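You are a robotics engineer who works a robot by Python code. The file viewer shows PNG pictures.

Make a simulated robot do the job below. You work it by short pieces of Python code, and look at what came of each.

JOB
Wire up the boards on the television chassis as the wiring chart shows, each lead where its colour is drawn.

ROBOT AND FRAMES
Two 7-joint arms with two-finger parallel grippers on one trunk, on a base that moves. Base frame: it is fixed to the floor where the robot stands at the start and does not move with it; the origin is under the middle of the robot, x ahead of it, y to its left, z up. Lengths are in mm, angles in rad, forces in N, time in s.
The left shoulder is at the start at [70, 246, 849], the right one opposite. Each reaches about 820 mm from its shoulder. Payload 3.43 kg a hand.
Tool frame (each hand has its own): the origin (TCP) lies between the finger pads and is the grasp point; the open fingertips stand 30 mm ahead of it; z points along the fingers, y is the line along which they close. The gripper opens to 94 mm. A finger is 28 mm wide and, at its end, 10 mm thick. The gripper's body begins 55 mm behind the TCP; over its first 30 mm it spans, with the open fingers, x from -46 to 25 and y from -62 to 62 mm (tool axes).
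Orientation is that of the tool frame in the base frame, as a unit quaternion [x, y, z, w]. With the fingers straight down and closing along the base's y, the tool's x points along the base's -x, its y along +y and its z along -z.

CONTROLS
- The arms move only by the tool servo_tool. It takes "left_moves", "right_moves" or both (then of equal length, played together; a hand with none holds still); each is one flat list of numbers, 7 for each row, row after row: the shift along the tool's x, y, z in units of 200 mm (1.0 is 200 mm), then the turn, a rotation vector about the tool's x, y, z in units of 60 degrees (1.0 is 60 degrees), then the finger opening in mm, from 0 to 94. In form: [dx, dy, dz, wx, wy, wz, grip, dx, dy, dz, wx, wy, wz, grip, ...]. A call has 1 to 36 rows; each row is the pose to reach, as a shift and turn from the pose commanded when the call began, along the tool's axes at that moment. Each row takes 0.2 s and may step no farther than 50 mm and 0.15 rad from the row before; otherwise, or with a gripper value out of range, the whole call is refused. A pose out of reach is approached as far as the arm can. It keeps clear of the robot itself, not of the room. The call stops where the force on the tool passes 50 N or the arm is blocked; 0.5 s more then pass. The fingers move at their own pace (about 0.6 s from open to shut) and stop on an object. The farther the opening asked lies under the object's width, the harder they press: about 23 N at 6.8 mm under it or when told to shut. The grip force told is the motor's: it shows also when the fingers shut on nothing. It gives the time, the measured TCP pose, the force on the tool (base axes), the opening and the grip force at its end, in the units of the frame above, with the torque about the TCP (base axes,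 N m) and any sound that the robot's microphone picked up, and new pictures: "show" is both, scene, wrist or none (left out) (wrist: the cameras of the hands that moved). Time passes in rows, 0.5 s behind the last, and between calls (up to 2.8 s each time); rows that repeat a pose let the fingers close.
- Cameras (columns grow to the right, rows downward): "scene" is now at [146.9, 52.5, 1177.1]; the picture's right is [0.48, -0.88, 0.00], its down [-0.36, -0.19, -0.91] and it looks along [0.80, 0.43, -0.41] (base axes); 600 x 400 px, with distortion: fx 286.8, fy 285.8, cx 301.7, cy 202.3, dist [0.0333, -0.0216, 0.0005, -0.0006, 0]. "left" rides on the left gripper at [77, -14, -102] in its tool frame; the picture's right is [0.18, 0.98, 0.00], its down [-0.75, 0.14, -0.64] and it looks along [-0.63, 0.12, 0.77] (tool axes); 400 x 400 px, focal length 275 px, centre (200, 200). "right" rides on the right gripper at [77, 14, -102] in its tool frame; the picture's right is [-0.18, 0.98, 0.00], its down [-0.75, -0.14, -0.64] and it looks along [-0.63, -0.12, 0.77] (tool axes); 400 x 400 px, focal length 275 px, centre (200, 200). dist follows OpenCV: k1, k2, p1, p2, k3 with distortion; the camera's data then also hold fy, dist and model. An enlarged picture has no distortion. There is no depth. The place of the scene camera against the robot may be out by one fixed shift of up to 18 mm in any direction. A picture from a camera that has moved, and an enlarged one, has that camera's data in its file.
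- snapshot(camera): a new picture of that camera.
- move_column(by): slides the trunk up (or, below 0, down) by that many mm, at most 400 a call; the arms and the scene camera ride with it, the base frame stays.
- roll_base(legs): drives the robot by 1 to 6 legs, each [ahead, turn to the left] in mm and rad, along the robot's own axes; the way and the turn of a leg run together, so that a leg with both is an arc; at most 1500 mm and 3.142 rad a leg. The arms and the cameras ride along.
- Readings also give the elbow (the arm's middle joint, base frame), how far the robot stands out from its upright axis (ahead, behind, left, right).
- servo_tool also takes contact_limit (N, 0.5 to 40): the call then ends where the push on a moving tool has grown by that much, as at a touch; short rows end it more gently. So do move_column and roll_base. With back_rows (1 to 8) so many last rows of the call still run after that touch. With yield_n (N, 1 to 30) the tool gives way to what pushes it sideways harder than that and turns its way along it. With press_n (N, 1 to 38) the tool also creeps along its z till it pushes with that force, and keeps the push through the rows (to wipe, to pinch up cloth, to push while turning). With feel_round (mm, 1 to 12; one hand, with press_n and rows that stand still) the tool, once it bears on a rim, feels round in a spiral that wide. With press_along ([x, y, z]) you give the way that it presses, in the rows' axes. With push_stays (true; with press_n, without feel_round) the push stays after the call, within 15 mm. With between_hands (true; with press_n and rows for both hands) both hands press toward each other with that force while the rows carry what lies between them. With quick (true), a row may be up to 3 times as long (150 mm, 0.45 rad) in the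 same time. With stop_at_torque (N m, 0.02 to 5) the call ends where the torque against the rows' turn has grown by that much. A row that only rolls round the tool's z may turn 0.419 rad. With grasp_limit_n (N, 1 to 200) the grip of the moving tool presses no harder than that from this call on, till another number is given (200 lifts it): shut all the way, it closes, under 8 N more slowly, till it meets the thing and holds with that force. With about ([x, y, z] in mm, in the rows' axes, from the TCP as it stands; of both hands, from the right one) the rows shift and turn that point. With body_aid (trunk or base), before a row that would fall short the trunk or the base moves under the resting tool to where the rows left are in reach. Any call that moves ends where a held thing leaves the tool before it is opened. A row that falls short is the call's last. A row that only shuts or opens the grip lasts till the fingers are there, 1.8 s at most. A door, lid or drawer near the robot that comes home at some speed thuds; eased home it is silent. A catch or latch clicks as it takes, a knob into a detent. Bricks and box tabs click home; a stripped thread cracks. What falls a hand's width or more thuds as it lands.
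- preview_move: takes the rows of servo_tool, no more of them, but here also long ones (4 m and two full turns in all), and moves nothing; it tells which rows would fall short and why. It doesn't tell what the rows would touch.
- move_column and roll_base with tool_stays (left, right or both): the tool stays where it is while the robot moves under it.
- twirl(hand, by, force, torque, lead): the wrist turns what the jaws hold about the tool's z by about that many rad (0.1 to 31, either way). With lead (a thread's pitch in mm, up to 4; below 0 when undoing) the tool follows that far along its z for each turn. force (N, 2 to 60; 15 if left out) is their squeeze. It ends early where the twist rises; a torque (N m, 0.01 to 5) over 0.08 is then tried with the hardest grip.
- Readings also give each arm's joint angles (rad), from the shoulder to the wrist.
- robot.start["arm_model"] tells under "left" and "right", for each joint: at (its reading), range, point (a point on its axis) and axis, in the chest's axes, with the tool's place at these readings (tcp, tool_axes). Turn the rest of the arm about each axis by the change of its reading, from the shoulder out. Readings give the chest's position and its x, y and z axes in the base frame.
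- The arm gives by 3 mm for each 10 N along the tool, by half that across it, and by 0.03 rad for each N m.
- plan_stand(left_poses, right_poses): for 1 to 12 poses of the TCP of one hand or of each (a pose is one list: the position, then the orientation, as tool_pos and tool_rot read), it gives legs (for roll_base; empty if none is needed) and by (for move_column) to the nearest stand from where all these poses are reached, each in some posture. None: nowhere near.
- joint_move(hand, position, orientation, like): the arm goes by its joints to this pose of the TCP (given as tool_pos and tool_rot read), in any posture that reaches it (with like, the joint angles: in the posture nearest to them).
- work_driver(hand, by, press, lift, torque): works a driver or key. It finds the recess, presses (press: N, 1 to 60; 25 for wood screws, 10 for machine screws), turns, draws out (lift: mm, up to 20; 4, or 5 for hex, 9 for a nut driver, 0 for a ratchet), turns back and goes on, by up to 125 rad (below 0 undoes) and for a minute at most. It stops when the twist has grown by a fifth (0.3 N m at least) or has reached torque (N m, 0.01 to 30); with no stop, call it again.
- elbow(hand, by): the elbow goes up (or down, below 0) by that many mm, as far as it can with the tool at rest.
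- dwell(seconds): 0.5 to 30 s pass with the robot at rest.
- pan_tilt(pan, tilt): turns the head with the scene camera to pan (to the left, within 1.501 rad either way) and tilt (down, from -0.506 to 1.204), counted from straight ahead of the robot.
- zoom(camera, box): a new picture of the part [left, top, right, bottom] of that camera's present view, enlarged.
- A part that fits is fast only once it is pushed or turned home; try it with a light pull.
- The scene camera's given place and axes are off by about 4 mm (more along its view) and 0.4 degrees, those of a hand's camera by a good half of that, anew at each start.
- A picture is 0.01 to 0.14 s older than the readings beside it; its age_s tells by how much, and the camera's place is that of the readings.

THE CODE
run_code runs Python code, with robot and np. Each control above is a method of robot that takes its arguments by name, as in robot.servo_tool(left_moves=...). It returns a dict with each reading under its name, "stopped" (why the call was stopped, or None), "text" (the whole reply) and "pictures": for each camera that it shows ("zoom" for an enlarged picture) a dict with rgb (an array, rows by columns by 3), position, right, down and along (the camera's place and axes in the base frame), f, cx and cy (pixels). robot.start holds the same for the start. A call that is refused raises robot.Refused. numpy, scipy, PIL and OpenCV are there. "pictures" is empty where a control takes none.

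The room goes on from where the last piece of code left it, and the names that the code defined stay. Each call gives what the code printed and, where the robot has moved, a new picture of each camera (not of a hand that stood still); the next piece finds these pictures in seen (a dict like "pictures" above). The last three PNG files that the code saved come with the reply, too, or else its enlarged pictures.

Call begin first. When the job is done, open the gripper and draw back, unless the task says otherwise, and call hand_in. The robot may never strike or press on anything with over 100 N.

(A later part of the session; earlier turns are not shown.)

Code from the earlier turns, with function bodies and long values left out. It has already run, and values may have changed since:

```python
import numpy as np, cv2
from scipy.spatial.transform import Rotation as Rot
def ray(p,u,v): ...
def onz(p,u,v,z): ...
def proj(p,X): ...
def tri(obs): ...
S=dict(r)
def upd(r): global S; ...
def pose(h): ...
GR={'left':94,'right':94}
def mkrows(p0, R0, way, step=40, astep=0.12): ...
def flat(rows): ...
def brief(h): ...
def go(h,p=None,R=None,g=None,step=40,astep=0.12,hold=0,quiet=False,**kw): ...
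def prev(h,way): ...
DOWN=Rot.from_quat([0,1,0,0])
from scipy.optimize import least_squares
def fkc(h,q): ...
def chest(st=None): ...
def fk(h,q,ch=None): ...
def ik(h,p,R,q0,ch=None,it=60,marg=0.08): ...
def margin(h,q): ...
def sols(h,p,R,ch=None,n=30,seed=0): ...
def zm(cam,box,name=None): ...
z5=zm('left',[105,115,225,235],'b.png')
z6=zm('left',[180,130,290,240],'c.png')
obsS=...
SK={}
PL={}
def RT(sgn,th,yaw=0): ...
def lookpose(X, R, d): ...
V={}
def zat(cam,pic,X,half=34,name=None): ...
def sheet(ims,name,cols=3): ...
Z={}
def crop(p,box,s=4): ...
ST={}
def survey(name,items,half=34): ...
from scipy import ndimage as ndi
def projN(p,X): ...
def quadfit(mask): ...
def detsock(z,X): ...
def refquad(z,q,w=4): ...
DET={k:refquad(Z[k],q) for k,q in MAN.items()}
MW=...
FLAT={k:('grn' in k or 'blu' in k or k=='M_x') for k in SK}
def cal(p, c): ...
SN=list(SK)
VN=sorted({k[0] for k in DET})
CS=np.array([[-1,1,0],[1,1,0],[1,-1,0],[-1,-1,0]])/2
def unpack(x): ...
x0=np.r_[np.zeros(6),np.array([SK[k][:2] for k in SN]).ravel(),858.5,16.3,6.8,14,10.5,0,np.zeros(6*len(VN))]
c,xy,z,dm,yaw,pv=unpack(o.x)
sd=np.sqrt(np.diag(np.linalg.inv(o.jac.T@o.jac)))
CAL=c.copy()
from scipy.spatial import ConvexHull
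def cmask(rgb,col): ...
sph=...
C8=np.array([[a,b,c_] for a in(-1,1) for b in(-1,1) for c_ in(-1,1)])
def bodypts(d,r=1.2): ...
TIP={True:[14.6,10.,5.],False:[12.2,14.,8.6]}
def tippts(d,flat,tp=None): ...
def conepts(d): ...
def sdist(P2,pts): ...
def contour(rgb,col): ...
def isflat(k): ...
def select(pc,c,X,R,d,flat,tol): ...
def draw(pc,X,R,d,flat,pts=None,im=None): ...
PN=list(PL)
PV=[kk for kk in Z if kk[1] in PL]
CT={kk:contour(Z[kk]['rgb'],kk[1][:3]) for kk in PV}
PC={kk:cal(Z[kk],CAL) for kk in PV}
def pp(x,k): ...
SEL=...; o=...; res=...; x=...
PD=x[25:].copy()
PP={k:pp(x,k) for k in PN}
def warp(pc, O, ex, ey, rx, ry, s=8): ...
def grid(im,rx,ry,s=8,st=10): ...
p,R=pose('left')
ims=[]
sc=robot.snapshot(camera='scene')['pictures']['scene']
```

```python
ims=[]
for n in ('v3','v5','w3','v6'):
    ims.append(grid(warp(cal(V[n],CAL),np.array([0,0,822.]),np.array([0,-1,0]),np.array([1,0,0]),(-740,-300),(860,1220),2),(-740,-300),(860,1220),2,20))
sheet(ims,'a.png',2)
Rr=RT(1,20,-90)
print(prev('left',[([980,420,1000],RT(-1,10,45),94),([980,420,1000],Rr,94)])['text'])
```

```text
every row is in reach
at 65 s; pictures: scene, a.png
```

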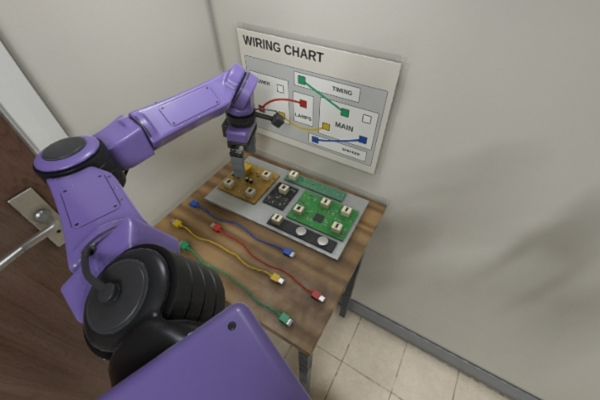

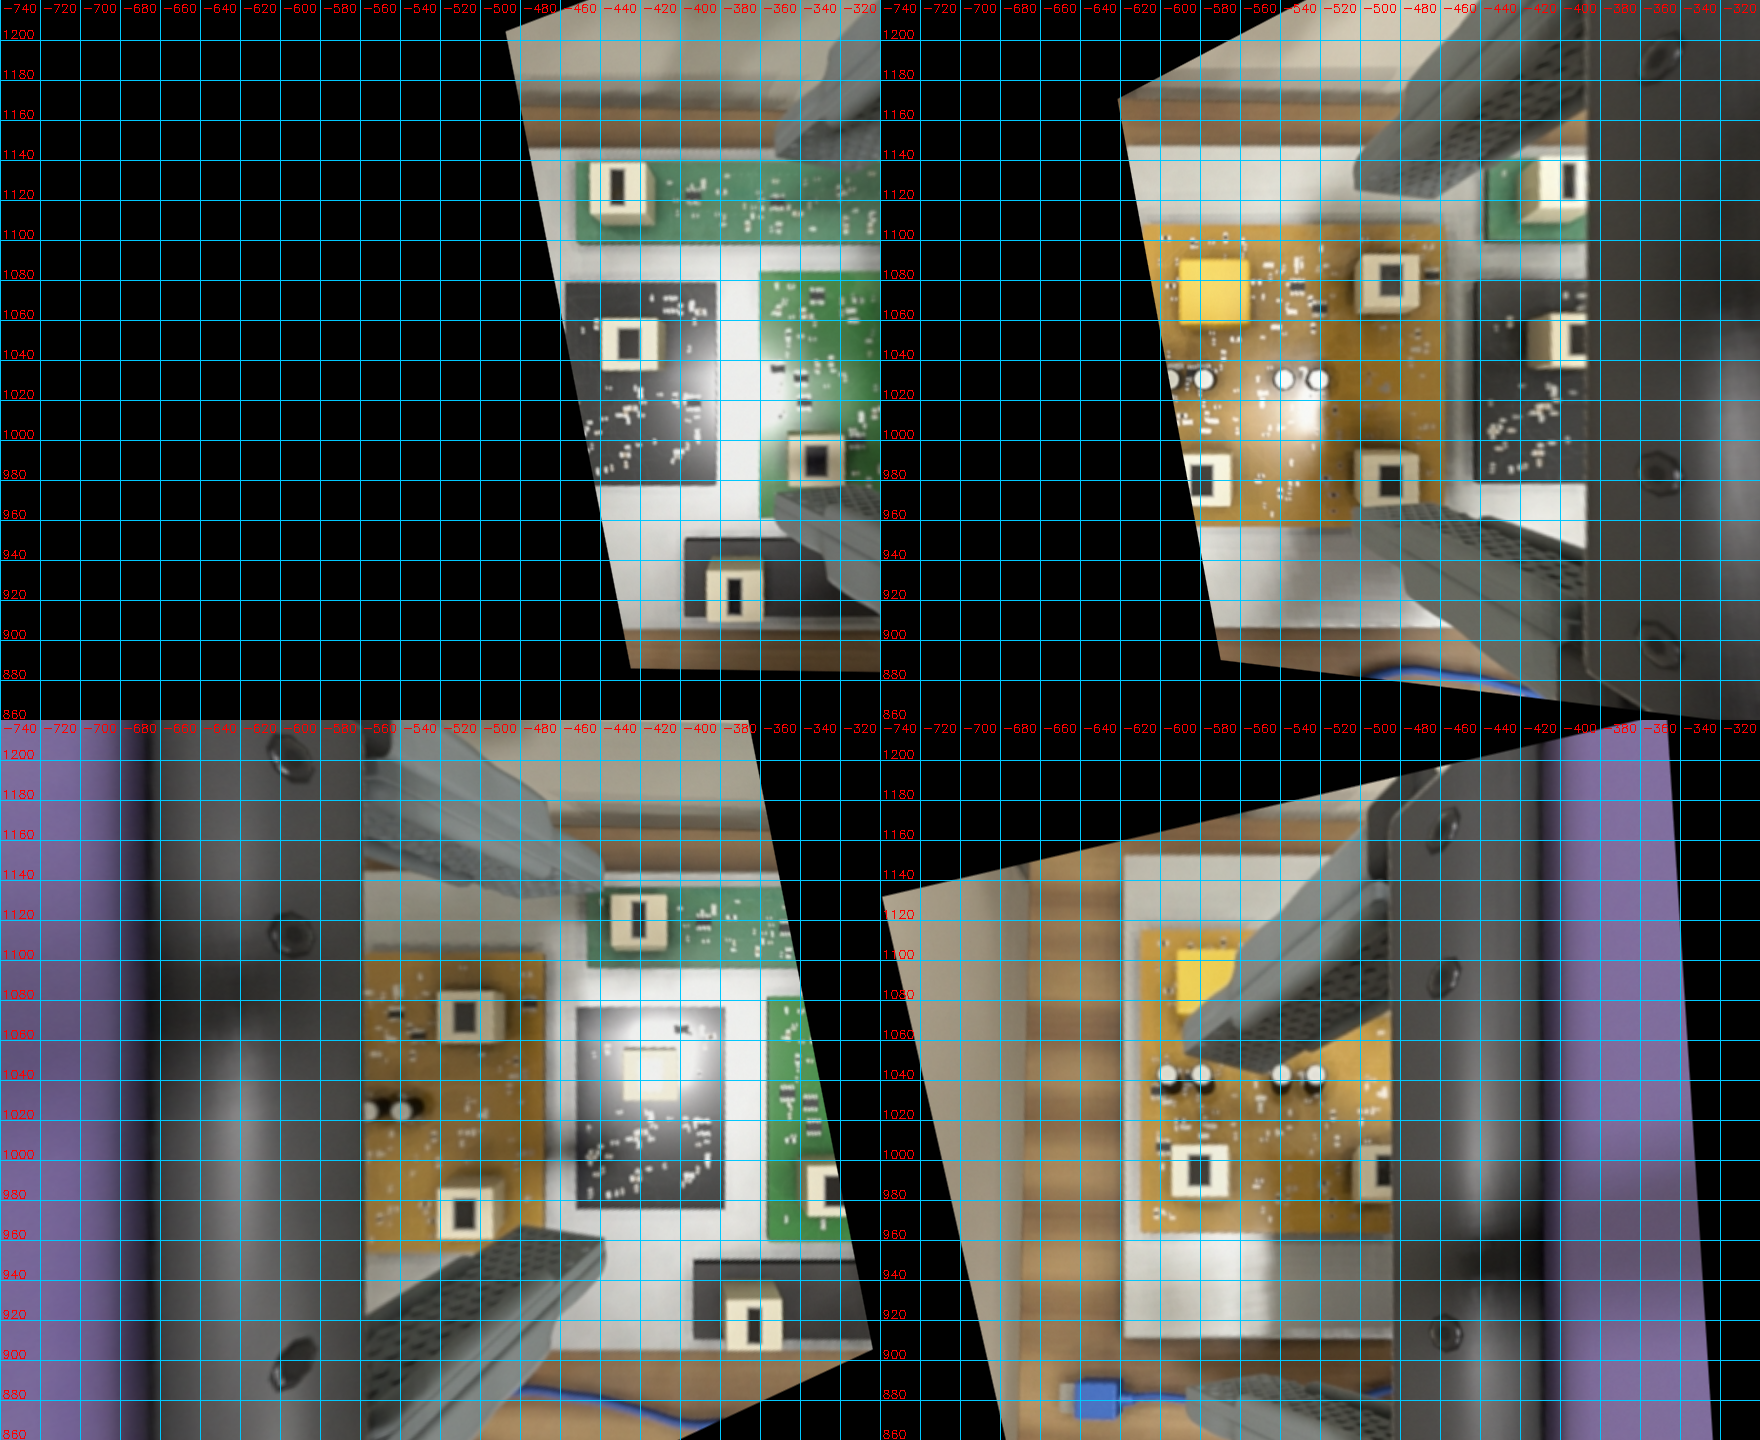

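```python
Rw=Rot.from_euler('y',-35,degrees=True)*DOWN
print(Rw.apply([0,0,1]),Rw.apply([1,0,0]))
way=[([930,450,1000],RT(-1,0,-45),94),([930,450,1000],DOWN,94),([1000,480,1000],Rw,94),([1000,300,1000],Rw,94)]
print(prev('left',way)['text'])
way=[([930,450,1000],RT(-1,0,45),94),([930,450,1000],RT(-1,0,90),94),([930,450,1000],RT(1,0),94),([930,450,1000],DOWN,94),([1000,480,1000],Rw,94),([1000,300,1000],Rw,94)]
print(prev('left',way)['text'])
print(S['left_joint angles'])
# scene camera offset from sockets
for k,o in obsS.items():
    print(k,[ (projN(z,SK[k])[0]-[u,v]).round(1) for z,u,v in o if z is not z5 and z is not z6])
```

```text
[ 0.574  0.    -0.819] [-0.819  0.    -0.574]
left hand would fall short: row 2, 3 (row 2: joint 7 at its end (1 is at the shoulder); short by 0.0 mm and 0.262 rad; another posture of the arm reaches the last pose; with body_aid the robot looks for a place from which the rows are in reach)
left hand would fall short: row 5, 6, 7 (row 5: joint 7 at its end (1 is at the shoulder); short by 0.0 mm and 0.995 rad; another posture of the arm reaches the last pose; with body_aid the robot looks for a place from which the rows are in reach)
[1.958, 1.751, 1.203, 1.56, 0.773, 1.988, -1.663]
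P_red [array([  2.1, -11.2]), array([ 2.6, -6.8])]
P_yel [array([  1.8, -11.5]), array([ 4.8, -6.3])]
P_x [array([  3.3, -10. ]), array([ 5. , -6.8])]
L_red [array([  2.9, -10.5]), array([ 5.5, -5.4])]
T_grn [array([ 3.6, -8.9]), array([ 5.2, -5.4])]
M_yel [array([ 4.2, -8. ]), array([ 4.8, -4.5])]
M_grn [array([ 5.1, -8.5]), array([ 5.3, -4. ])]
M_x [array([ 5.1, -7.3]), array([ 5.8, -2.2])]
M_blu [array([ 4.9, -7. ]), array([ 5.3, -2.1])]
S_blu [array([  4.6, -10.7]), array([ 4.4, -3.1])]
at 65 s; pictures: scene
```

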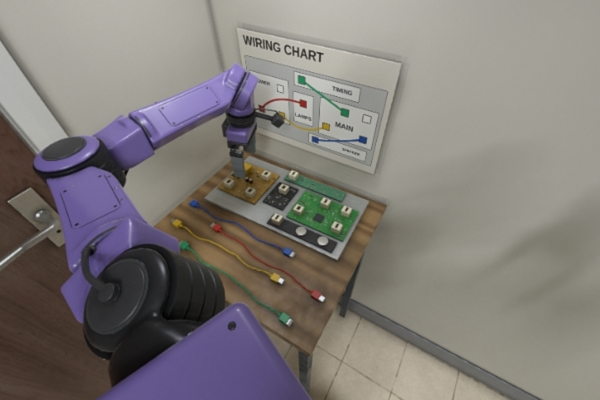

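```python
Rw=RT(1,70,-90);print(Rw.apply([0,0,1]))
way=[([980,450,1020],RT(-1,20,60),94),([1020,480,1040],Rw,94),([1020,300,1040],Rw,94)]
t=prev('left',way)['text'];print(t)
if 'every' in t:
    go('left',*way[0][:2]);r=go('left',*way[1][:2],hold=2,show='wrist');V['c1']=r['pictures']['left']
    r=go('left',[1020,360,1040],Rw,hold=2,show='wrist');V['c2']=r['pictures']['left']
    print(S['left_joint angles'])
    sheet([crop(V['c1'],[0,0,400,260],2),crop(V['c2'],[0,0,400,260],2)],'a.png')
```

```text
[ 0.94   0.    -0.342]
every row is in reach
left t 66.9 pos [ 978.9  448.3 1019.5] z [ 0.294 -0.173 -0.94 ] y [-0.504 -0.864  0.002] F [-0.8, -0.4, 0.5] w 94.1 gf 0.1 elb [602.3, 533.5, 1116.8] stop None
left t 69.2 pos [1019.1  480.8 1040.1] z [ 0.939 -0.003 -0.344] y [-0.005 -1.    -0.003] F [0.4, 0.1, -0.7] w 94.1 gf 0.1 elb [522.4, 469.1, 1003.2] stop None
left t 70.7 pos [1020.7  358.8 1038.7] z [ 0.94   0.007 -0.341] y [ 0.007 -1.     0.   ] F [-0.1, 0.0, 0.0] w 94.1 gf 0.0 elb [546.9, 503.7, 1042.6] stop None
[2.321, 2.354, 0.799, 2.353, 0.084, 0.913, 0.552]
at 71 s; pictures: scene, left, a.png
```

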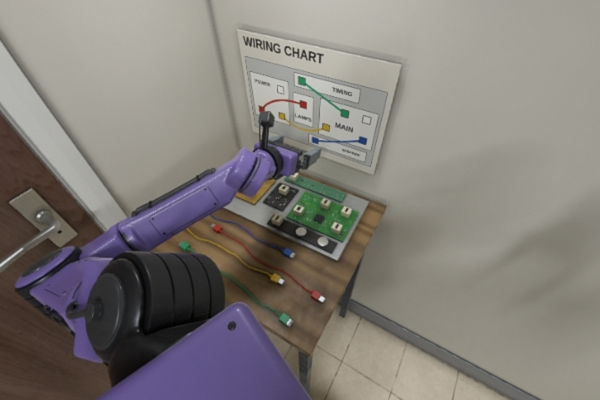

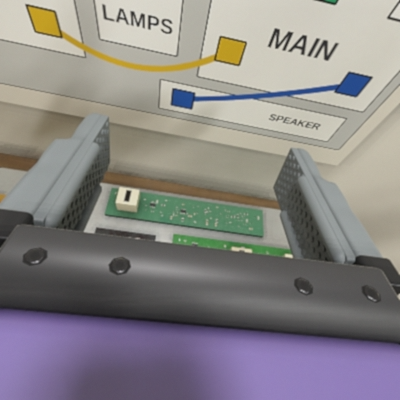

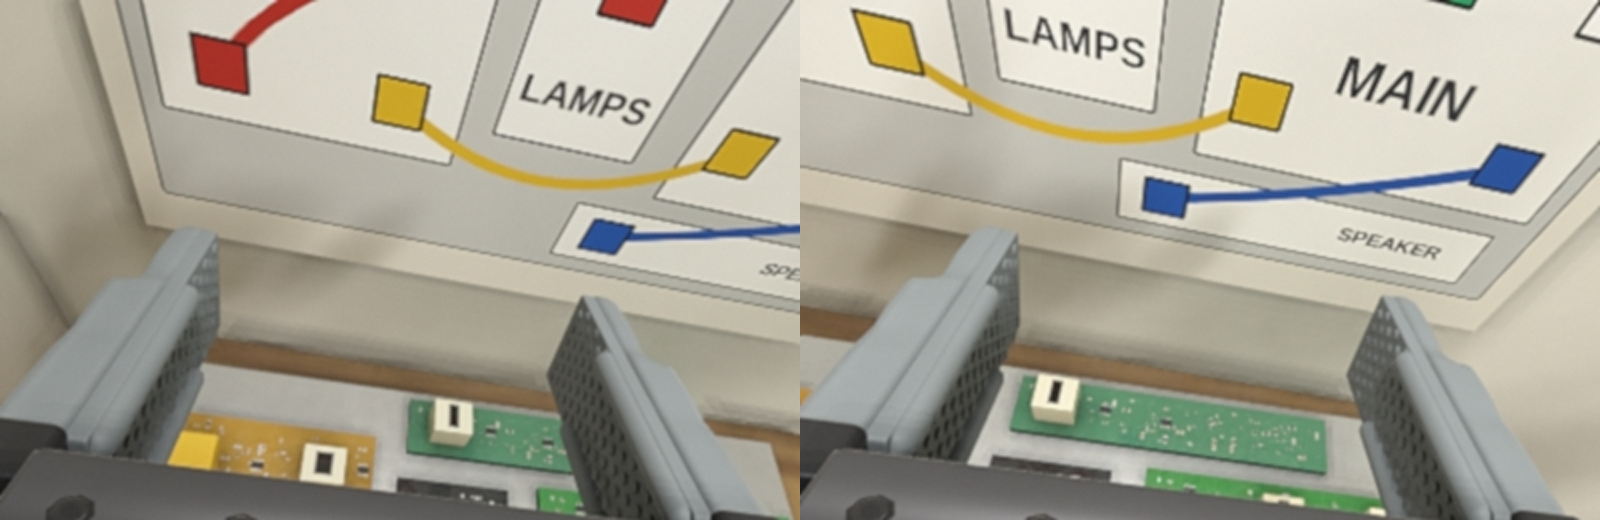

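```python
a,b=cal(V['c1'],CAL),cal(V['c2'],CAL)
for n,u1,u2 in [('yP',(401,102),(87,42)),('yM',(741,153),(461,101)),('bS',(606,237),(366,197)),('T',(453,415),(255,392))]:
    print(n,tri([(a,u1[0]/2,u1[1]/2),(b,u2[0]/2,u2[1]/2)]))
def plane_x(p,u,v,x):
    o,d=ray(p,u,v);return o+d*(x-o[0])/d[0]
print(plane_x(a,146/2,222/2,1172),plane_x(b,675/2,330/2,1172),plane_x(a,0,214/2,1176),plane_x(a,68/2,328/2,1176))
def pickpose(X,Rp,alpha=60,a1=-2.,lift=1.5,tab=None):
    # X,Rp plug pose lying flat; finger corner 1 at a1 along plug, lift above table
    a=Rp.apply([0,1,0]);a[2]=0;a/=np.linalg.norm(a);n=np.array([0,0,1.]);al=np.radians(alpha)
    zt=a*np.sin(al)-n*np.cos(al);xt=a*np.cos(al)+n*np.sin(al)
    R=Rot.from_matrix(np.c_[xt,np.cross(zt,xt),zt])
    c1=X+a*a1;c1[2]=(X[2]-6 if tab is None else tab)+lift
    return c1-30*zt+14*xt,R
for k in PN:
    p,R=pickpose(*PP[k]);ss=sols('left',p,R,n=12);ss=[q for q in ss if q[5]>0] or ss
    print(k,p,ss[0] if ss else None, fk('left',ss[0])[2][3] if ss else None)
```

```text
yP (array([1160.247,  483.585, 1018.422]), [0.025330885334955328, 0.025330885334966285])
yM (array([1159.588,  341.953, 1026.667]), [0.034594929698225474, 0.034594929698465025])
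bS (array([1160.171,  372.867,  972.31 ]), [0.1882172890838557, 0.1882172890840834])
T (array([1112.04 ,  420.454,  859.196]), [0.45010613586326526, 0.45010613586356146])
[1172.     606.67   917.192] [1172.     172.439  907.125] [1176.     689.23   900.345] [1176.     688.117  795.757]
bluR [874.436 318.751 850.884] [-0.35   0.355 -2.378  1.73   0.668  2.368 -2.489] [556.788 390.109 932.544]
yelR [795.91  306.725 850.884] [ 1.211  1.972  1.019  1.972  2.537  1.051 -2.576] [ 599.107  542.143 1205.19 ]
redR [808.761 201.599 850.884] [ 1.856  1.911  0.549  2.086 -0.472 -0.906  1.493] [ 616.375  536.837 1140.845]
grnR [727.345 238.468 850.884] [-0.708  2.128  2.409  2.229 -2.608  0.976  2.719] [ 771.414  449.216 1277.35 ]
bluL [882.387 607.079 850.884] [ 2.292  2.212  0.491  1.82  -0.627  2.031  1.302] [ 571.503  514.472 1061.553]
yelL [803.913 594.537 850.884] [-0.185  1.929  2.136  2.058  0.201  1.599  2.437] [ 710.79   499.836 1261.999]
redL [842.744 486.944 850.884] [ 2.346  2.335  0.285  2.143 -1.079  2.425  1.085] [ 548.333  496.338 1031.834]
grnL [757.329 523.512 850.884] [ 1.775  0.189 -0.518  2.3    0.698  0.876 -2.581] [ 862.283  208.761 1220.115]
at 71 s; pictures: none, as the robot has not moved
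```

```python
def inspose(sk,s,rel,h=0,yaw=0):
    # rel=(Xt,Rt): plug pose in tool frame. plug tip down, its +z (camera side) toward s*y
    n=Rot.from_euler('z',yaw,degrees=True).apply([0,s,0.]);a=np.array([0,0,-1.])
    Rp=Rot.from_matrix(np.c_[np.cross(a,n),a,n]);X=SK[sk]+[0,0,10+h]
    R=Rp*rel[1].inv();return X-R.apply(rel[0]),R
p,R=pickpose(*PP['grnR']);REL0=(R.inv().apply(PP['grnR'][0]-p),R.inv()*PP['grnR'][1]);print(REL0[0],REL0[1].as_matrix())
go('left',[960,340,1020],RT(-1,20,60))
go('left',[820,280,980],RT(-1,25));print(S['left_joint angles'])
pi,Ri=inspose('M_grn',-1,REL0)
way=[(p+[0,0,60],R,40),(p,R,40),(p+[0,0,120],R,40),([900,240,1000],RT(-1,15),40),(pi+[0,0,50],Ri,40),(pi,Ri,40)]
print(prev('left',way)['text'])
```

```text
[-9.103 -0.    29.482] [[ 0.     0.5    0.866]
 [ 1.    -0.    -0.   ]
 [ 0.     0.866 -0.5  ]]
left t 73.1 pos [ 962.   340.3 1020.9] z [ 0.292 -0.174 -0.94 ] y [-0.501 -0.865  0.005] F [0.3, 0.8, 0.1] w 94.1 gf 0.1 elb [613.9, 537.5, 1153.7] stop None
left t 75.3 pos [818.  279.9 979.8] z [ 0.006 -0.421 -0.907] y [-1.     0.003 -0.008] F [-0.9, 0.2, 0.8] w 94.1 gf 0.0 elb [533.0, 535.3, 1148.0] stop None
[1.799, 2.241, 1.276, 2.47, 1.264, 1.613, -1.449]
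every row is in reach
at 75 s; pictures: scene, left
```

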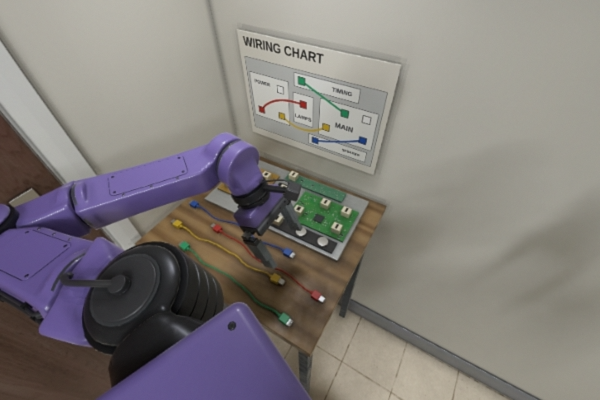

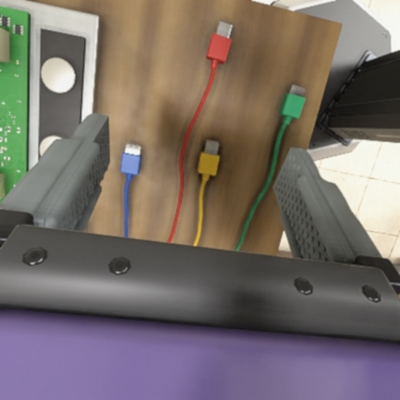

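```python
TIP={True:[13.9,9.,4.5],False:[11.6,13.,8.]};PD=np.array([18.1,20.,11.9])
def gow(h,way,step=40,astep=0.12,hold=0,quiet=False,**kw):
    p0,R0=pose(h);w=[(p,R,GR[h]) for p,R in way]
    rows=mkrows(p0,R0,w,step,astep);rows+=[rows[-1]]*hold
    assert len(rows)<=36,len(rows)
    r=upd(robot.servo_tool(**{h+'_moves':flat(rows)},**kw))
    if not quiet: brief(h)
    return r
def fitplug(pcs,col,X,R,mode='flat',tols=(25,12,6,4),prior=None,excl=None):
    fl=isflat(col);cts=[contour(pc['rgb'],col) for pc in pcs];B=bodypts(PD)
    def P(x):
        if mode=='flat': return X+[x[0],x[1],x[2]],Rot.from_euler('z',x[5])*R*Rot.from_rotvec([x[3],x[4],0])
        return X+R.apply(x[:3]),R*Rot.from_rotvec(x[3:])
    if prior is None: prior=[20,20,.3,.005,.005,.5] if mode=='flat' else [2,3,2,.1,.01,.01]
    x=np.zeros(6)
    for tol in tols:
        sel=[select(pc,c,*P(x),PD,fl,tol) for pc,c in zip(pcs,cts)]
        if excl is not None: sel=[s[excl(pc,s)] for pc,s in zip(pcs,sel)]
        def res(x):
            Xx,Rr=P(x)
            return np.concatenate([sdist(projN(pc,Rr.apply(B)+Xx),s)+.5 for pc,s in zip(pcs,sel)])
        def res2(x):
            r=res(x);r=np.sign(r)*np.sqrt(2*(np.sqrt(1+r*r)-1))
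            return np.r_[r/3,x/np.array(prior)]
        x=least_squares(res2,x,x_scale=[1,1,1,.05,.05,.05],max_nfev=20).x
    Xx,Rr=P(x)
    return Xx,Rr,[draw(pc,Xx,Rr,PD,fl,s) for pc,s in zip(pcs,sel)],x,np.sqrt(np.mean(res(x)**2))
def look(X,half=45,cam='left'):
    pic=robot.snapshot(camera=cam)['pictures'][cam]
    z=zat(cam,cal(pic,CAL) if cam=='left' else pic,X,half)
    return cal(z,CAL) if cam=='left' else z
p,R=pickpose(*PP['grnR'])
go('left',p+[0,0,100],R,g=42)
go('left',p+[0,0,40],R,hold=2,step=25);print(S['left_joint angles'])
pc=look(PP['grnR'][0],50)
X,Rp,ims,x,e=fitplug([pc],'grn',*PP['grnR'],prior=[20,20,3,.005,.005,.5]);print(X,x,e);sheet(ims,'a.png')
```

```text
left t 77.2 pos [728.8 239.2 951.9] z [-0.093 -0.861 -0.501] y [-0.995  0.104  0.007] F [0.5, -0.3, 0.7] w 42.4 gf 0.0 elb [445.7, 510.3, 1154.9] stop None
left t 78.4 pos [726.3 239.2 891.1] z [-0.092 -0.86  -0.502] y [-0.994  0.107 -0.001] F [-1.8, -0.2, -0.2] w 42.4 gf 0.0 elb [482.1, 525.5, 1160.3] stop None
[1.585, 2.363, 0.812, 2.353, 1.913, 1.148, -2.162]
[725.269 219.211 829.787] [ 0.116  1.609  1.528 -0.     0.     0.01 ] 0.9672542874644012
at 78 s; pictures: scene, left, a.png
```

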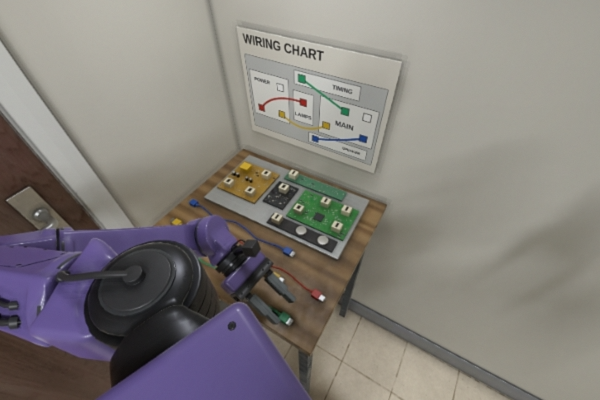

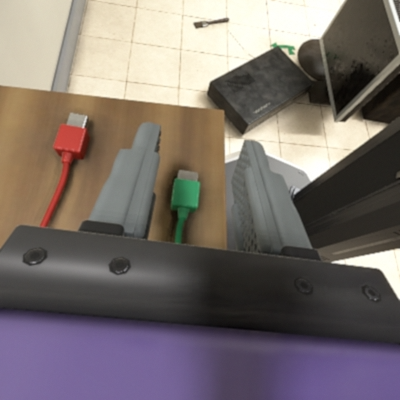

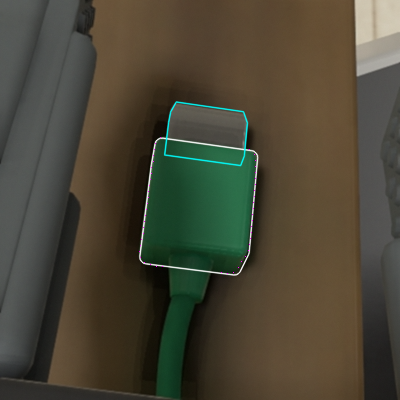

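```python
p,R=pickpose(X,Rp);print(p)
go('left',p+[0,0,8],R,hold=2,step=20,contact_limit=6)
go('left',p+[0,0,-7],R,step=1.0,contact_limit=3)
print(S['text'])
```

```text
[727.261 240.097 852.411]
left t 80.1 pos [728.  240.3 859.9] z [-0.087 -0.862 -0.5  ] y [-0.995  0.1    0.001] F [-0.4, -0.3, -0.6] w 42.4 gf 0.1 elb [498.1, 526.9, 1143.2] stop None
left t 83.9 pos [726.4 238.4 847. ] z [-0.075 -0.865 -0.496] y [-0.996  0.089 -0.004] F [-0.4, 0.1, 1.7] w 42.4 gf 0.0 elb [499.4, 527.0, 1139.5] stop stopped in row 15 (left hand): the force on the tool changed by as much as was asked; the commanded pose now lies on the row's line, as far along as the tool got
time: 83.9
left_tool_pos: [726.4, 238.4, 847.0]
left_tool_rot: [-0.583, 0.639, -0.34, -0.369]
left_wrist_force: [-0.4, 0.1, 1.7]
left_wrist_torque: [-0.02, 0.0, 0.0]
left_width: 42.4
left_grasp_force: 0.0
left_joint angles: [1.684, 2.306, 0.635, 2.238, 1.922, 1.079, -2.222]
left_elbow: [499.4, 527.0, 1139.5]
right_tool_pos: [705.7, -304.9, 1120.6]
right_tool_rot: [0.194, 0.981, 0.001, 0.001]
right_wrist_force: [-0.5, 0.1, -0.1]
right_wrist_torque: [-0.02, -0.02, 0.01]
right_width: 93.9
right_grasp_force: 0.1
right_joint angles: [2.449, 1.033, 1.014, 2.135, 1.44, 1.88, -2.768]
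right_elbow: [410.2, -469.5, 1303.9]
left joints allow a turn about the tool's z of: [0.698, -5.76]
trunk travel left (down, up): [-763.0, 77.0]
robot x, y, heading: [417.8, 54.0, -0.388]
stands out: [456.0, 272.0, 545.0, 557.0]
chest position: [419.7, 50.5, 1182.6]
chest axes: [[0.9244, -0.3813, 0.0], [0.3813, 0.9244, 0.0], [0.0, 0.0, 1.0]]
head pan, tilt: [0.899, 0.85]
stopped in row 15 (left hand): the force on the tool changed by as much as was asked; the commanded pose now lies on the row's line, as far along as the tool got
at 84 s; pictures: scene, left
```

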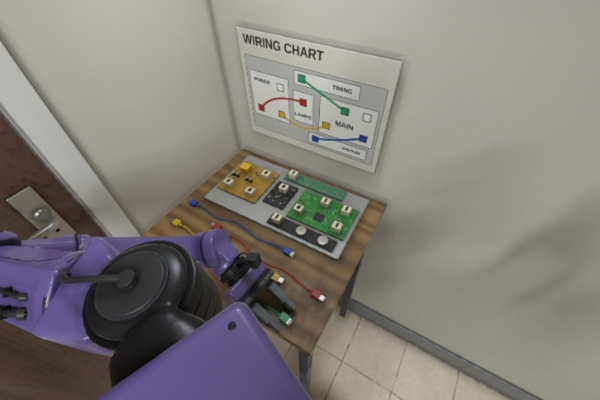

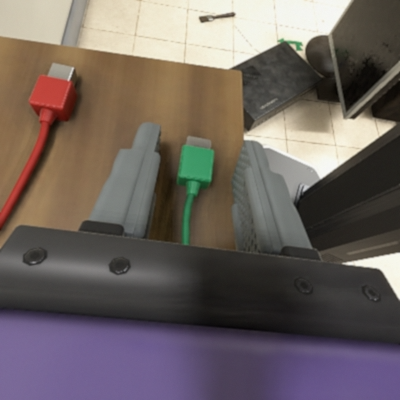

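```python
pc=look(X,45)
X,Rp,ims,x,e=fitplug([pc],'grn',X,Rp,prior=[20,20,3,.005,.005,.5]);print(X,x,e)
p,R=pickpose(X,Rp);p[2]=848.6;print(p,R.apply([0,1,0]))
go('left',p,R,hold=2)
go('left',g=24,hold=2)
r=go('left',g=0,hold=4)
def inhand(col,rel,half=45,prior=None,tols=(25,12,6,4)):
    p,R=pose('left');X=p+R.apply(rel[0]);Rp=R*rel[1]
    pc=look(X,half)
    X,Rp,ims,x,e=fitplug([pc],col,X,Rp,mode='hand',prior=prior,tols=tols)
    rel2=(R.inv().apply(X-p),R.inv()*Rp)
    print('rel',rel2[0],'rot dev deg',np.degrees((REL0[1].inv()*rel2[1]).as_rotvec()),'rms',round(e,2))
    return rel2,ims[0],pc
rel,im,pc=inhand('grn',REL0,prior=[3,3,3,.03,.03,.03]);sheet(ims+[im],'a.png')
```

```text
[724.783 219.087 828.067] [-0.486 -0.124 -1.72  -0.    -0.001 -0.005] 0.8771657314645585
[726.88  239.962 848.6  ] [-0.995  0.1    0.   ]
left t 84.5 pos [727.1 240.7 849. ] z [-0.085 -0.861 -0.502] y [-0.995  0.098  0.001] F [0.1, 0.3, 0.1] w 42.4 gf 0.1 elb [502.2, 530.1, 1140.2] stop None
left t 85.5 pos [727.2 240.7 848.9] z [-0.085 -0.861 -0.502] y [-0.995  0.098  0.001] F [0.0, -0.8, 0.0] w 24.4 gf 0.0 elb [502.2, 530.1, 1140.2] stop None
left t 86.9 pos [727.2 240.7 848.9] z [-0.085 -0.861 -0.502] y [-0.995  0.098  0.001] F [0.1, 0.9, 0.2] w 16.8 gf 22.6 elb [501.0, 528.7, 1138.1] stop None
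rel [-9.198  1.062 33.422] rot dev deg [-1.112  1.317 -2.001] rms 1.54
at 87 s; pictures: scene, left, a.png
```

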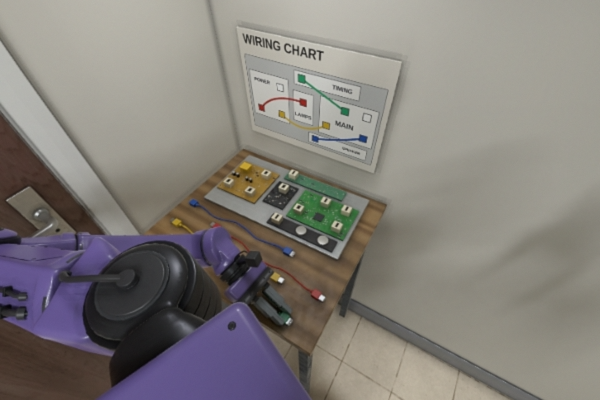

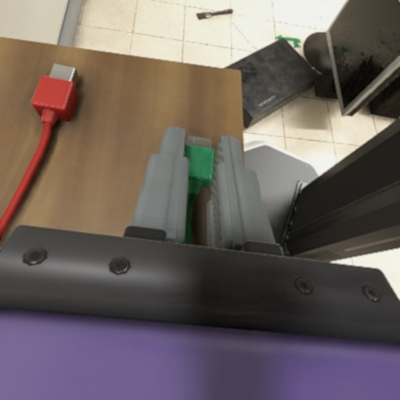

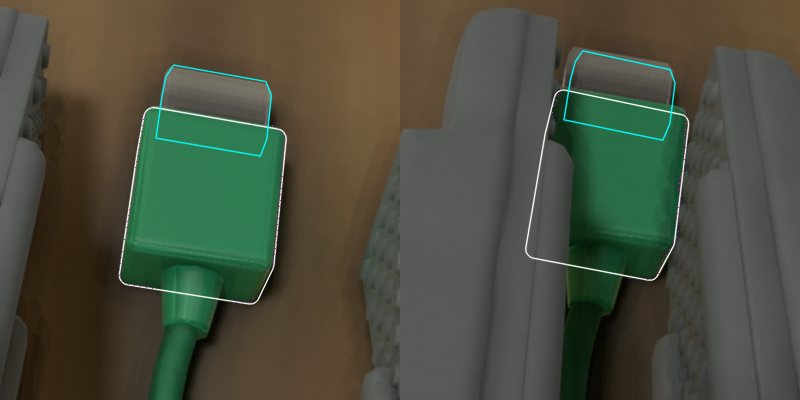

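```python
pg,Rg=pose('left');relg=(Rg.inv().apply(X-pg),Rg.inv()*Rp);print(relg[0],np.degrees((REL0[1].inv()*relg[1]).as_rotvec()))
im0=draw(pc,X,Rp,PD,True)
go('left',pg+[0,20,120],Rg,step=15,hold=2)
p,R=pose('left');pc=look(p+R.apply(relg[0]),45)
sheet([im0,draw(pc,p+R.apply(relg[0]),R*relg[1],PD,True)],'a.png')
zm('scene',[150,190,360,330],'b.png');
```

```text
[-7.109  0.274 29.264] [ 0.076 -0.017 -0.106]
left t 89.2 pos [728.4 258.9 968.3] z [-0.085 -0.86  -0.504] y [-0.995  0.098  0.001] F [0.1, 0.0, -0.6] w 16.8 gf 23.4 elb [454.8, 513.0, 1209.2] stop None
at 89 s; pictures: scene, left, a.png, b.png
```

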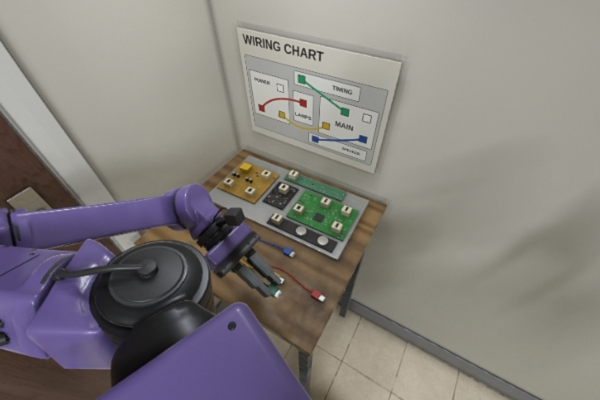

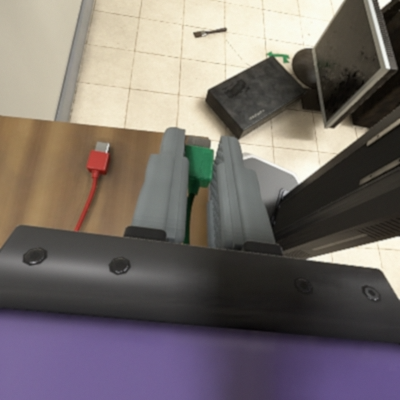

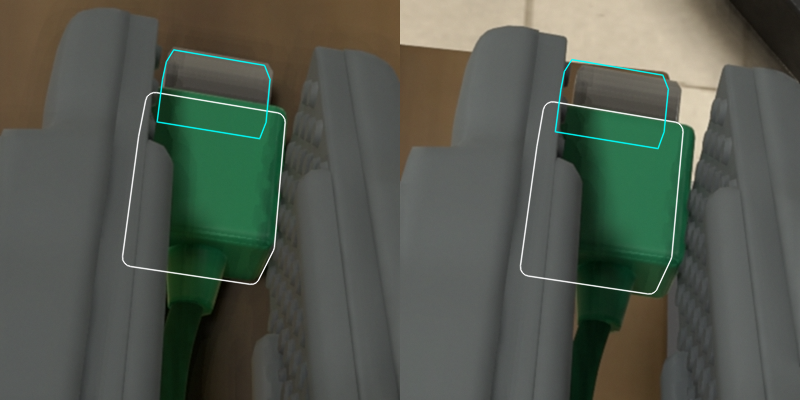

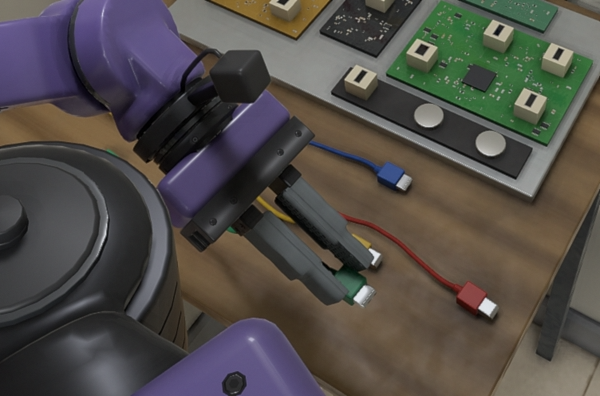

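```python
def camrel(pic,st,h='left'):
    p=np.array(st[h+'_tool_pos']);R=Rot.from_quat(st[h+'_tool_rot'])
    M=Rot.from_matrix(np.c_[pic['right'],pic['down'],pic['along']])
    return R.inv().apply(pic['position']-p),(R.inv()*M)
for n in ST:
    a,b=camrel(V[n],ST[n]);print(n,a,b.as_rotvec())
sn=robot.snapshot(camera='left');print(sn.keys());print(sn['text'])
print(camrel(sn['pictures']['left'],S)[0],camrel(sn['pictures']['left'],S)[1].as_rotvec(),sn['pictures']['left']['position'])
r=upd(robot.dwell(seconds=0.5));brief('left');sn=robot.snapshot(camera='left')
print(camrel(sn['pictures']['left'],S)[0],camrel(sn['pictures']['left'],S)[1].as_rotvec(),sn['pictures']['left']['position'])
```

```text
v1 [  76.16   -14.882 -102.371] [-0.581 -0.482  1.325]
v2 [  74.623  -14.556 -102.394] [-0.581 -0.479  1.321]
v3 [  77.282  -14.486 -101.883] [-0.581 -0.483  1.324]
v4 [  76.464  -15.481 -102.922] [-0.578 -0.481  1.325]
v5 [  77.361  -17.141 -101.886] [-0.582 -0.479  1.326]
v6 [  76.778  -14.817 -105.132] [-0.578 -0.479  1.323]
v7 [  75.793  -15.008 -102.973] [-0.58  -0.482  1.325]
v8 [  75.512  -14.71  -101.89 ] [-0.582 -0.484  1.326]
v9 [  76.578  -16.106 -103.269] [-0.58  -0.485  1.323]
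v10 [  75.812  -13.738 -102.039] [-0.579 -0.484  1.325]
v11 [  75.823  -13.783 -101.218] [-0.58  -0.482  1.326]
w1 [  77.529  -13.205 -101.988] [-0.58  -0.481  1.323]
w2 [  77.382  -13.929 -102.083] [-0.58  -0.481  1.327]
w3 [  77.508  -13.434 -101.169] [-0.581 -0.481  1.323]
w4 [  76.419  -12.14  -103.16 ] [-0.579 -0.482  1.326]
dict_keys(['stopped', 'text', 'taken', 'pictures'])
taken
[  77.125  -12.834 -102.188] [-0.582 -0.481  1.326] [ 746.1  306.8 1086.4]
left t 89.9 pos [728.8 259.3 967.9] z [-0.085 -0.861 -0.502] y [-0.995  0.098  0.001] F [0.4, -0.6, -0.2] w 16.8 gf 22.7 elb [457.8, 513.3, 1207.7] stop None
[  77.994  -12.402 -101.725] [-0.584 -0.483  1.326] [ 746.   306.7 1086.4]
at 90 s; pictures: scene
```

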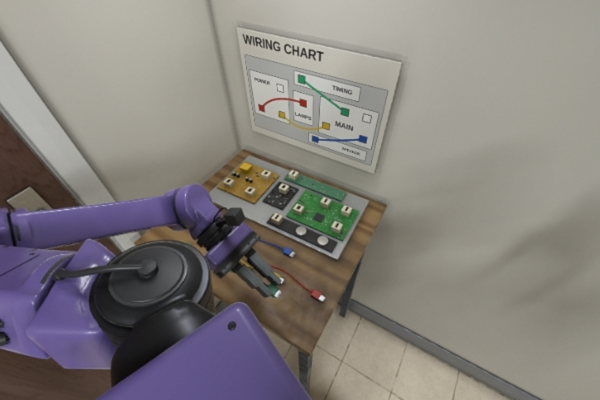

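```python
CTp=np.mean([camrel(V[n],ST[n])[0] for n in ST],0);CTR=Rot.from_rotvec(np.mean([camrel(V[n],ST[n])[1].as_rotvec() for n in ST],0))
CTp=np.array([77,-14,-102.])
def tool_from(pic):
    M=Rot.from_matrix(np.c_[pic['right'],pic['down'],pic['along']]);R=M*CTR.inv()
    return np.array(pic['position'])-R.apply(CTp),R
def pose_raw(h): return np.array(S[h+'_tool_pos'],float),Rot.from_quat(S[h+'_tool_rot'])
def pose(h):
    if h=='left': return tool_from(robot.snapshot(camera='left')['pictures']['left'])
    return pose_raw(h)
way=[([770,310,1080],RT(-1,45,-6),0),([800,330,1180],RT(-1,45,-6),0)]
print(prev('left',way)['text'])
go('left',*way[0][:2],step=20,hold=2);print(S['left_joint angles'],S['stands out'])
```

```text
every row is in reach
left t 91.8 pos [ 771.027  312.343 1081.125] z [-0.07  -0.708 -0.703] y [-0.995  0.099 -0.001] F [-0.3, -0.2, 0.0] w 16.8 gf 23.4 elb [453.8, 510.2, 1235.4] stop None
[1.347, 2.522, 1.778, 2.396, 2.044, 1.66, -2.004] [456.0, 272.0, 563.0, 556.0]
at 92 s; pictures: scene, left
```

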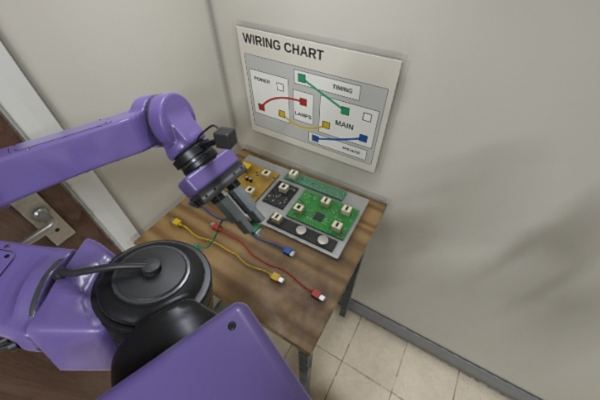

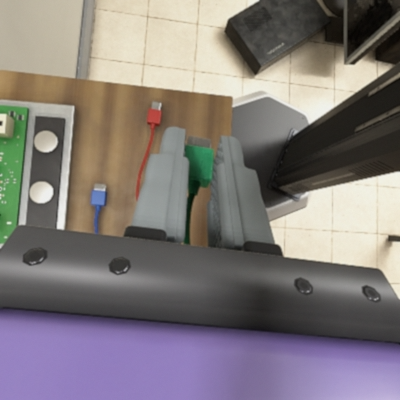

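```python
za=zm('scene',[150,170,330,290])
go('left',[830,330,1185],RT(-1,40,-6),step=15,hold=3);print(S['left_joint angles'],S['stands out'])
zb=zm('scene',[130,130,370,290])
sheet([za,zb],'a.png')
```

```text
left t 94.3 pos [ 828.779  329.7   1184.19 ] z [-0.069 -0.639 -0.766] y [-0.994  0.105  0.002] F [0.7, 0.8, 0.0] w 16.8 gf 23.2 elb [527.6, 527.1, 1253.8] stop None
[1.25, 2.272, 2.183, 2.108, 1.993, 1.925, -1.897] [456.0, 272.0, 588.0, 557.0]
at 94 s; pictures: scene, left, a.png
```

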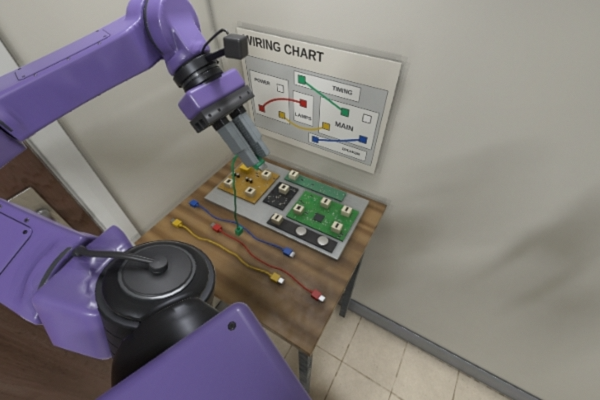

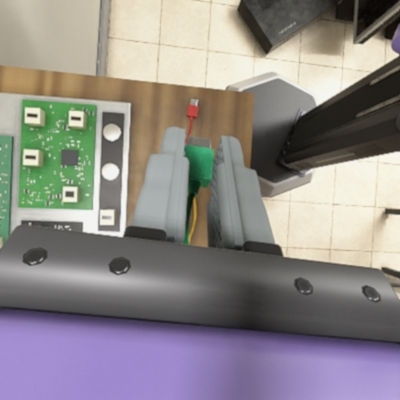

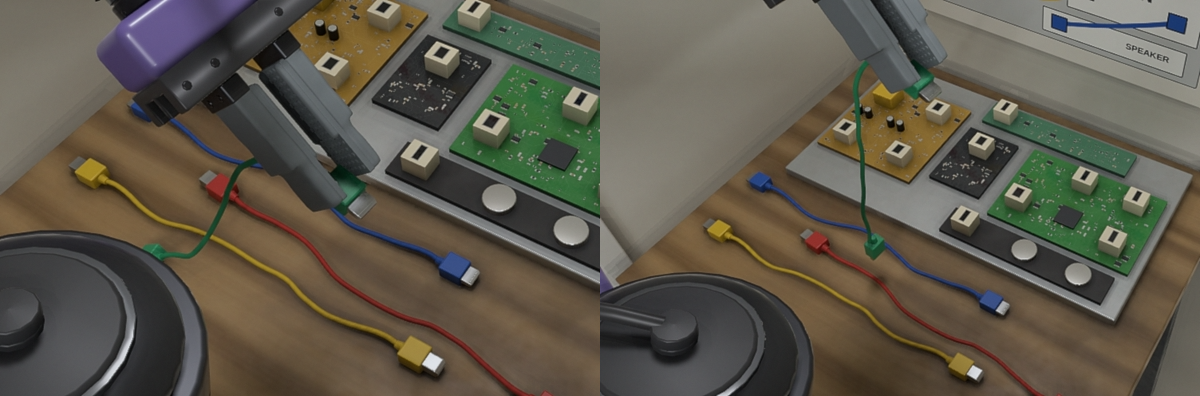

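```python
o,d=ray(zb,274,247)
for x in (820,830,840): print(o+d*(x-o[0])/d[0])
way=[([850,175,1185],RT(-1,40,-6),0),([850,175,1120],RT(-1,40,-6),0),([960,200,1050],RT(-1,20,0),0)]
print(prev('left',way)['text'])
go('left',*way[0][:2],step=10,hold=8)
zb=zm('scene',[220,170,400,330],'a.png')
```

```text
[820.    393.86  922.665]
[830.    405.391 902.816]
[840.    416.922 882.967]
every row is in reach
left t 102.1 pos [ 851.47   174.444 1183.586] z [-0.068 -0.64  -0.766] y [-0.994  0.105  0.001] F [-0.4, 0.7, -0.4] w 16.8 gf 22.8 elb [657.8, 531.9, 1201.2] stop None
at 102 s; pictures: scene, left, a.png
```

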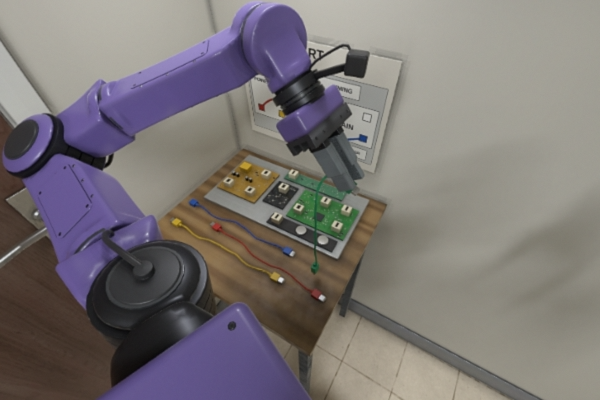

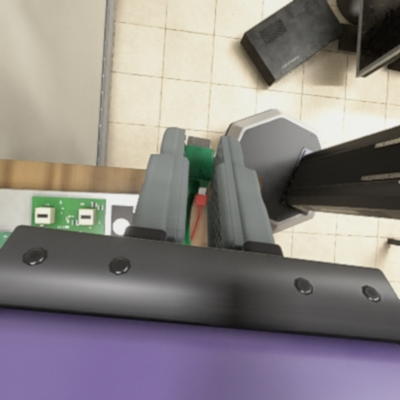

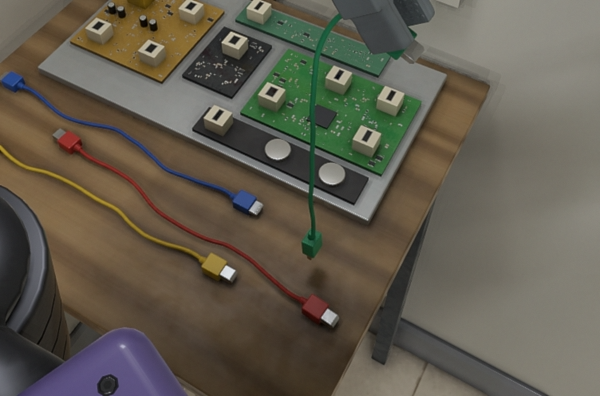

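```python
print(onz(zb,319,273,822));o,d=ray(zb,312,243)
for x in (845,855,865): print(o+d*(x-o[0])/d[0])
go('left',[850,165,1135],RT(-1,40,-6),step=8,hold=2)
za=zm('scene',[250,200,370,310])
go('left',[885,175,1085],RT(-1,40,-6),step=6,hold=3)
zb=zm('scene',[250,200,370,310]);sheet([za,zb],'a.png')
```

```text
[839.998 196.228 822.   ]
[845.    208.089 863.147]
[855.    212.484 843.055]
[865.    216.879 822.963]
left t 106.9 pos [ 849.201  163.514 1135.291] z [-0.068 -0.639 -0.766] y [-0.995  0.104  0.002] F [-0.2, -1.1, 0.0] w 16.8 gf 23.6 elb [649.0, 531.7, 1201.2] stop None
left t 109.8 pos [ 883.86   176.913 1084.961] z [-0.067 -0.637 -0.768] y [-0.995  0.104  0.   ] F [1.0, 0.1, -0.2] w 16.8 gf 22.7 elb [657.3, 531.3, 1199.7] stop None
at 110 s; pictures: scene, left, a.png
```

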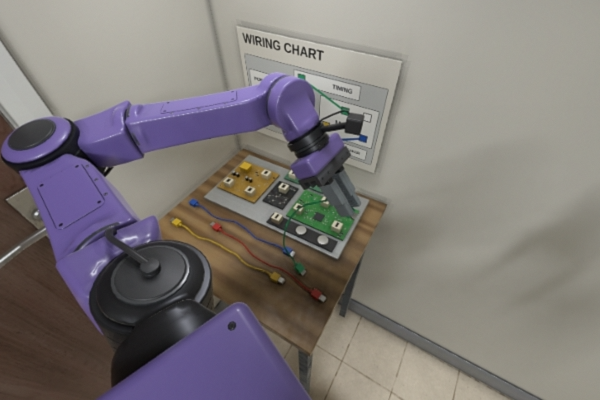

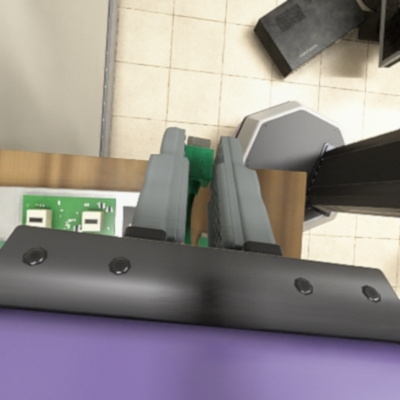

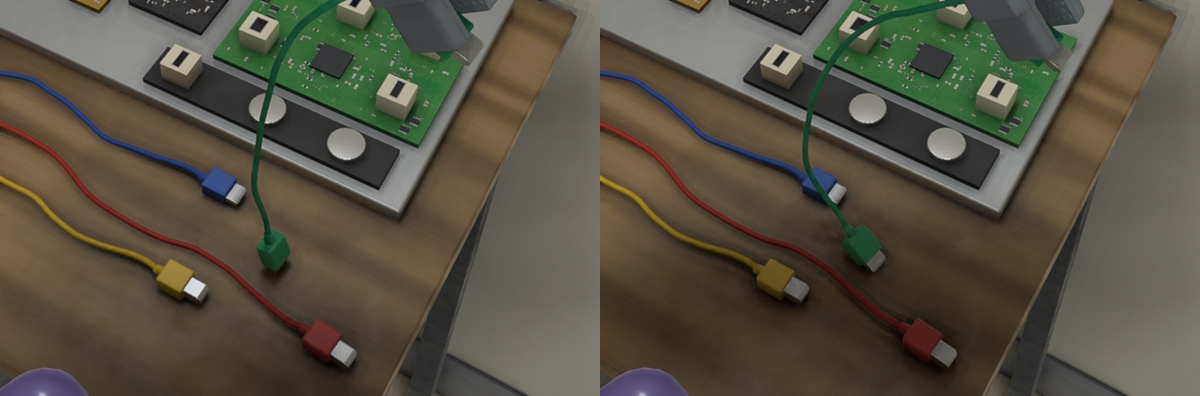

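```python
rel=(relg[0]+[0,0.6,0],REL0[1])
pi,Ri=inspose('M_grn',-1,rel,50);print(pi)
way=[([950,215,1020],RT(-1,10,0)),(pi+[-20,0,30],Ri),(pi,Ri)]
print(prev('left',[(a,b,0) for a,b in way])['text'])
gow('left',way[:1],step=10,astep=0.05,hold=1)
za=zm('scene',[250,180,390,310])
gow('left',way[1:],step=10,astep=0.06,hold=3,contact_limit=8)
zb=zm('scene',[250,180,390,310]);sheet([za,zb],'a.png');print(S['left_joint angles'])
```

```text
[1057.877  259.166  940.535]
every row is in reach
left t 112.8 pos [ 949.754  214.945 1020.901] z [ 0.001 -0.173 -0.985] y [-1.     0.003 -0.002] F [0.1, -0.8, -0.8] w 16.8 gf 22.9 elb [728.5, 498.5, 1181.5] stop None
left t 119.6 pos [1059.277  259.28   940.054] z [ 0.002  0.503 -0.864] y [-1.     0.002 -0.002] F [0.7, 0.3, -1.1] w 16.8 gf 22.6 elb [825.9, 399.1, 1155.6] stop None
[1.395, 1.025, 1.583, 1.511, 0.297, 2.318, -1.56]
at 120 s; pictures: scene, left, a.png
```

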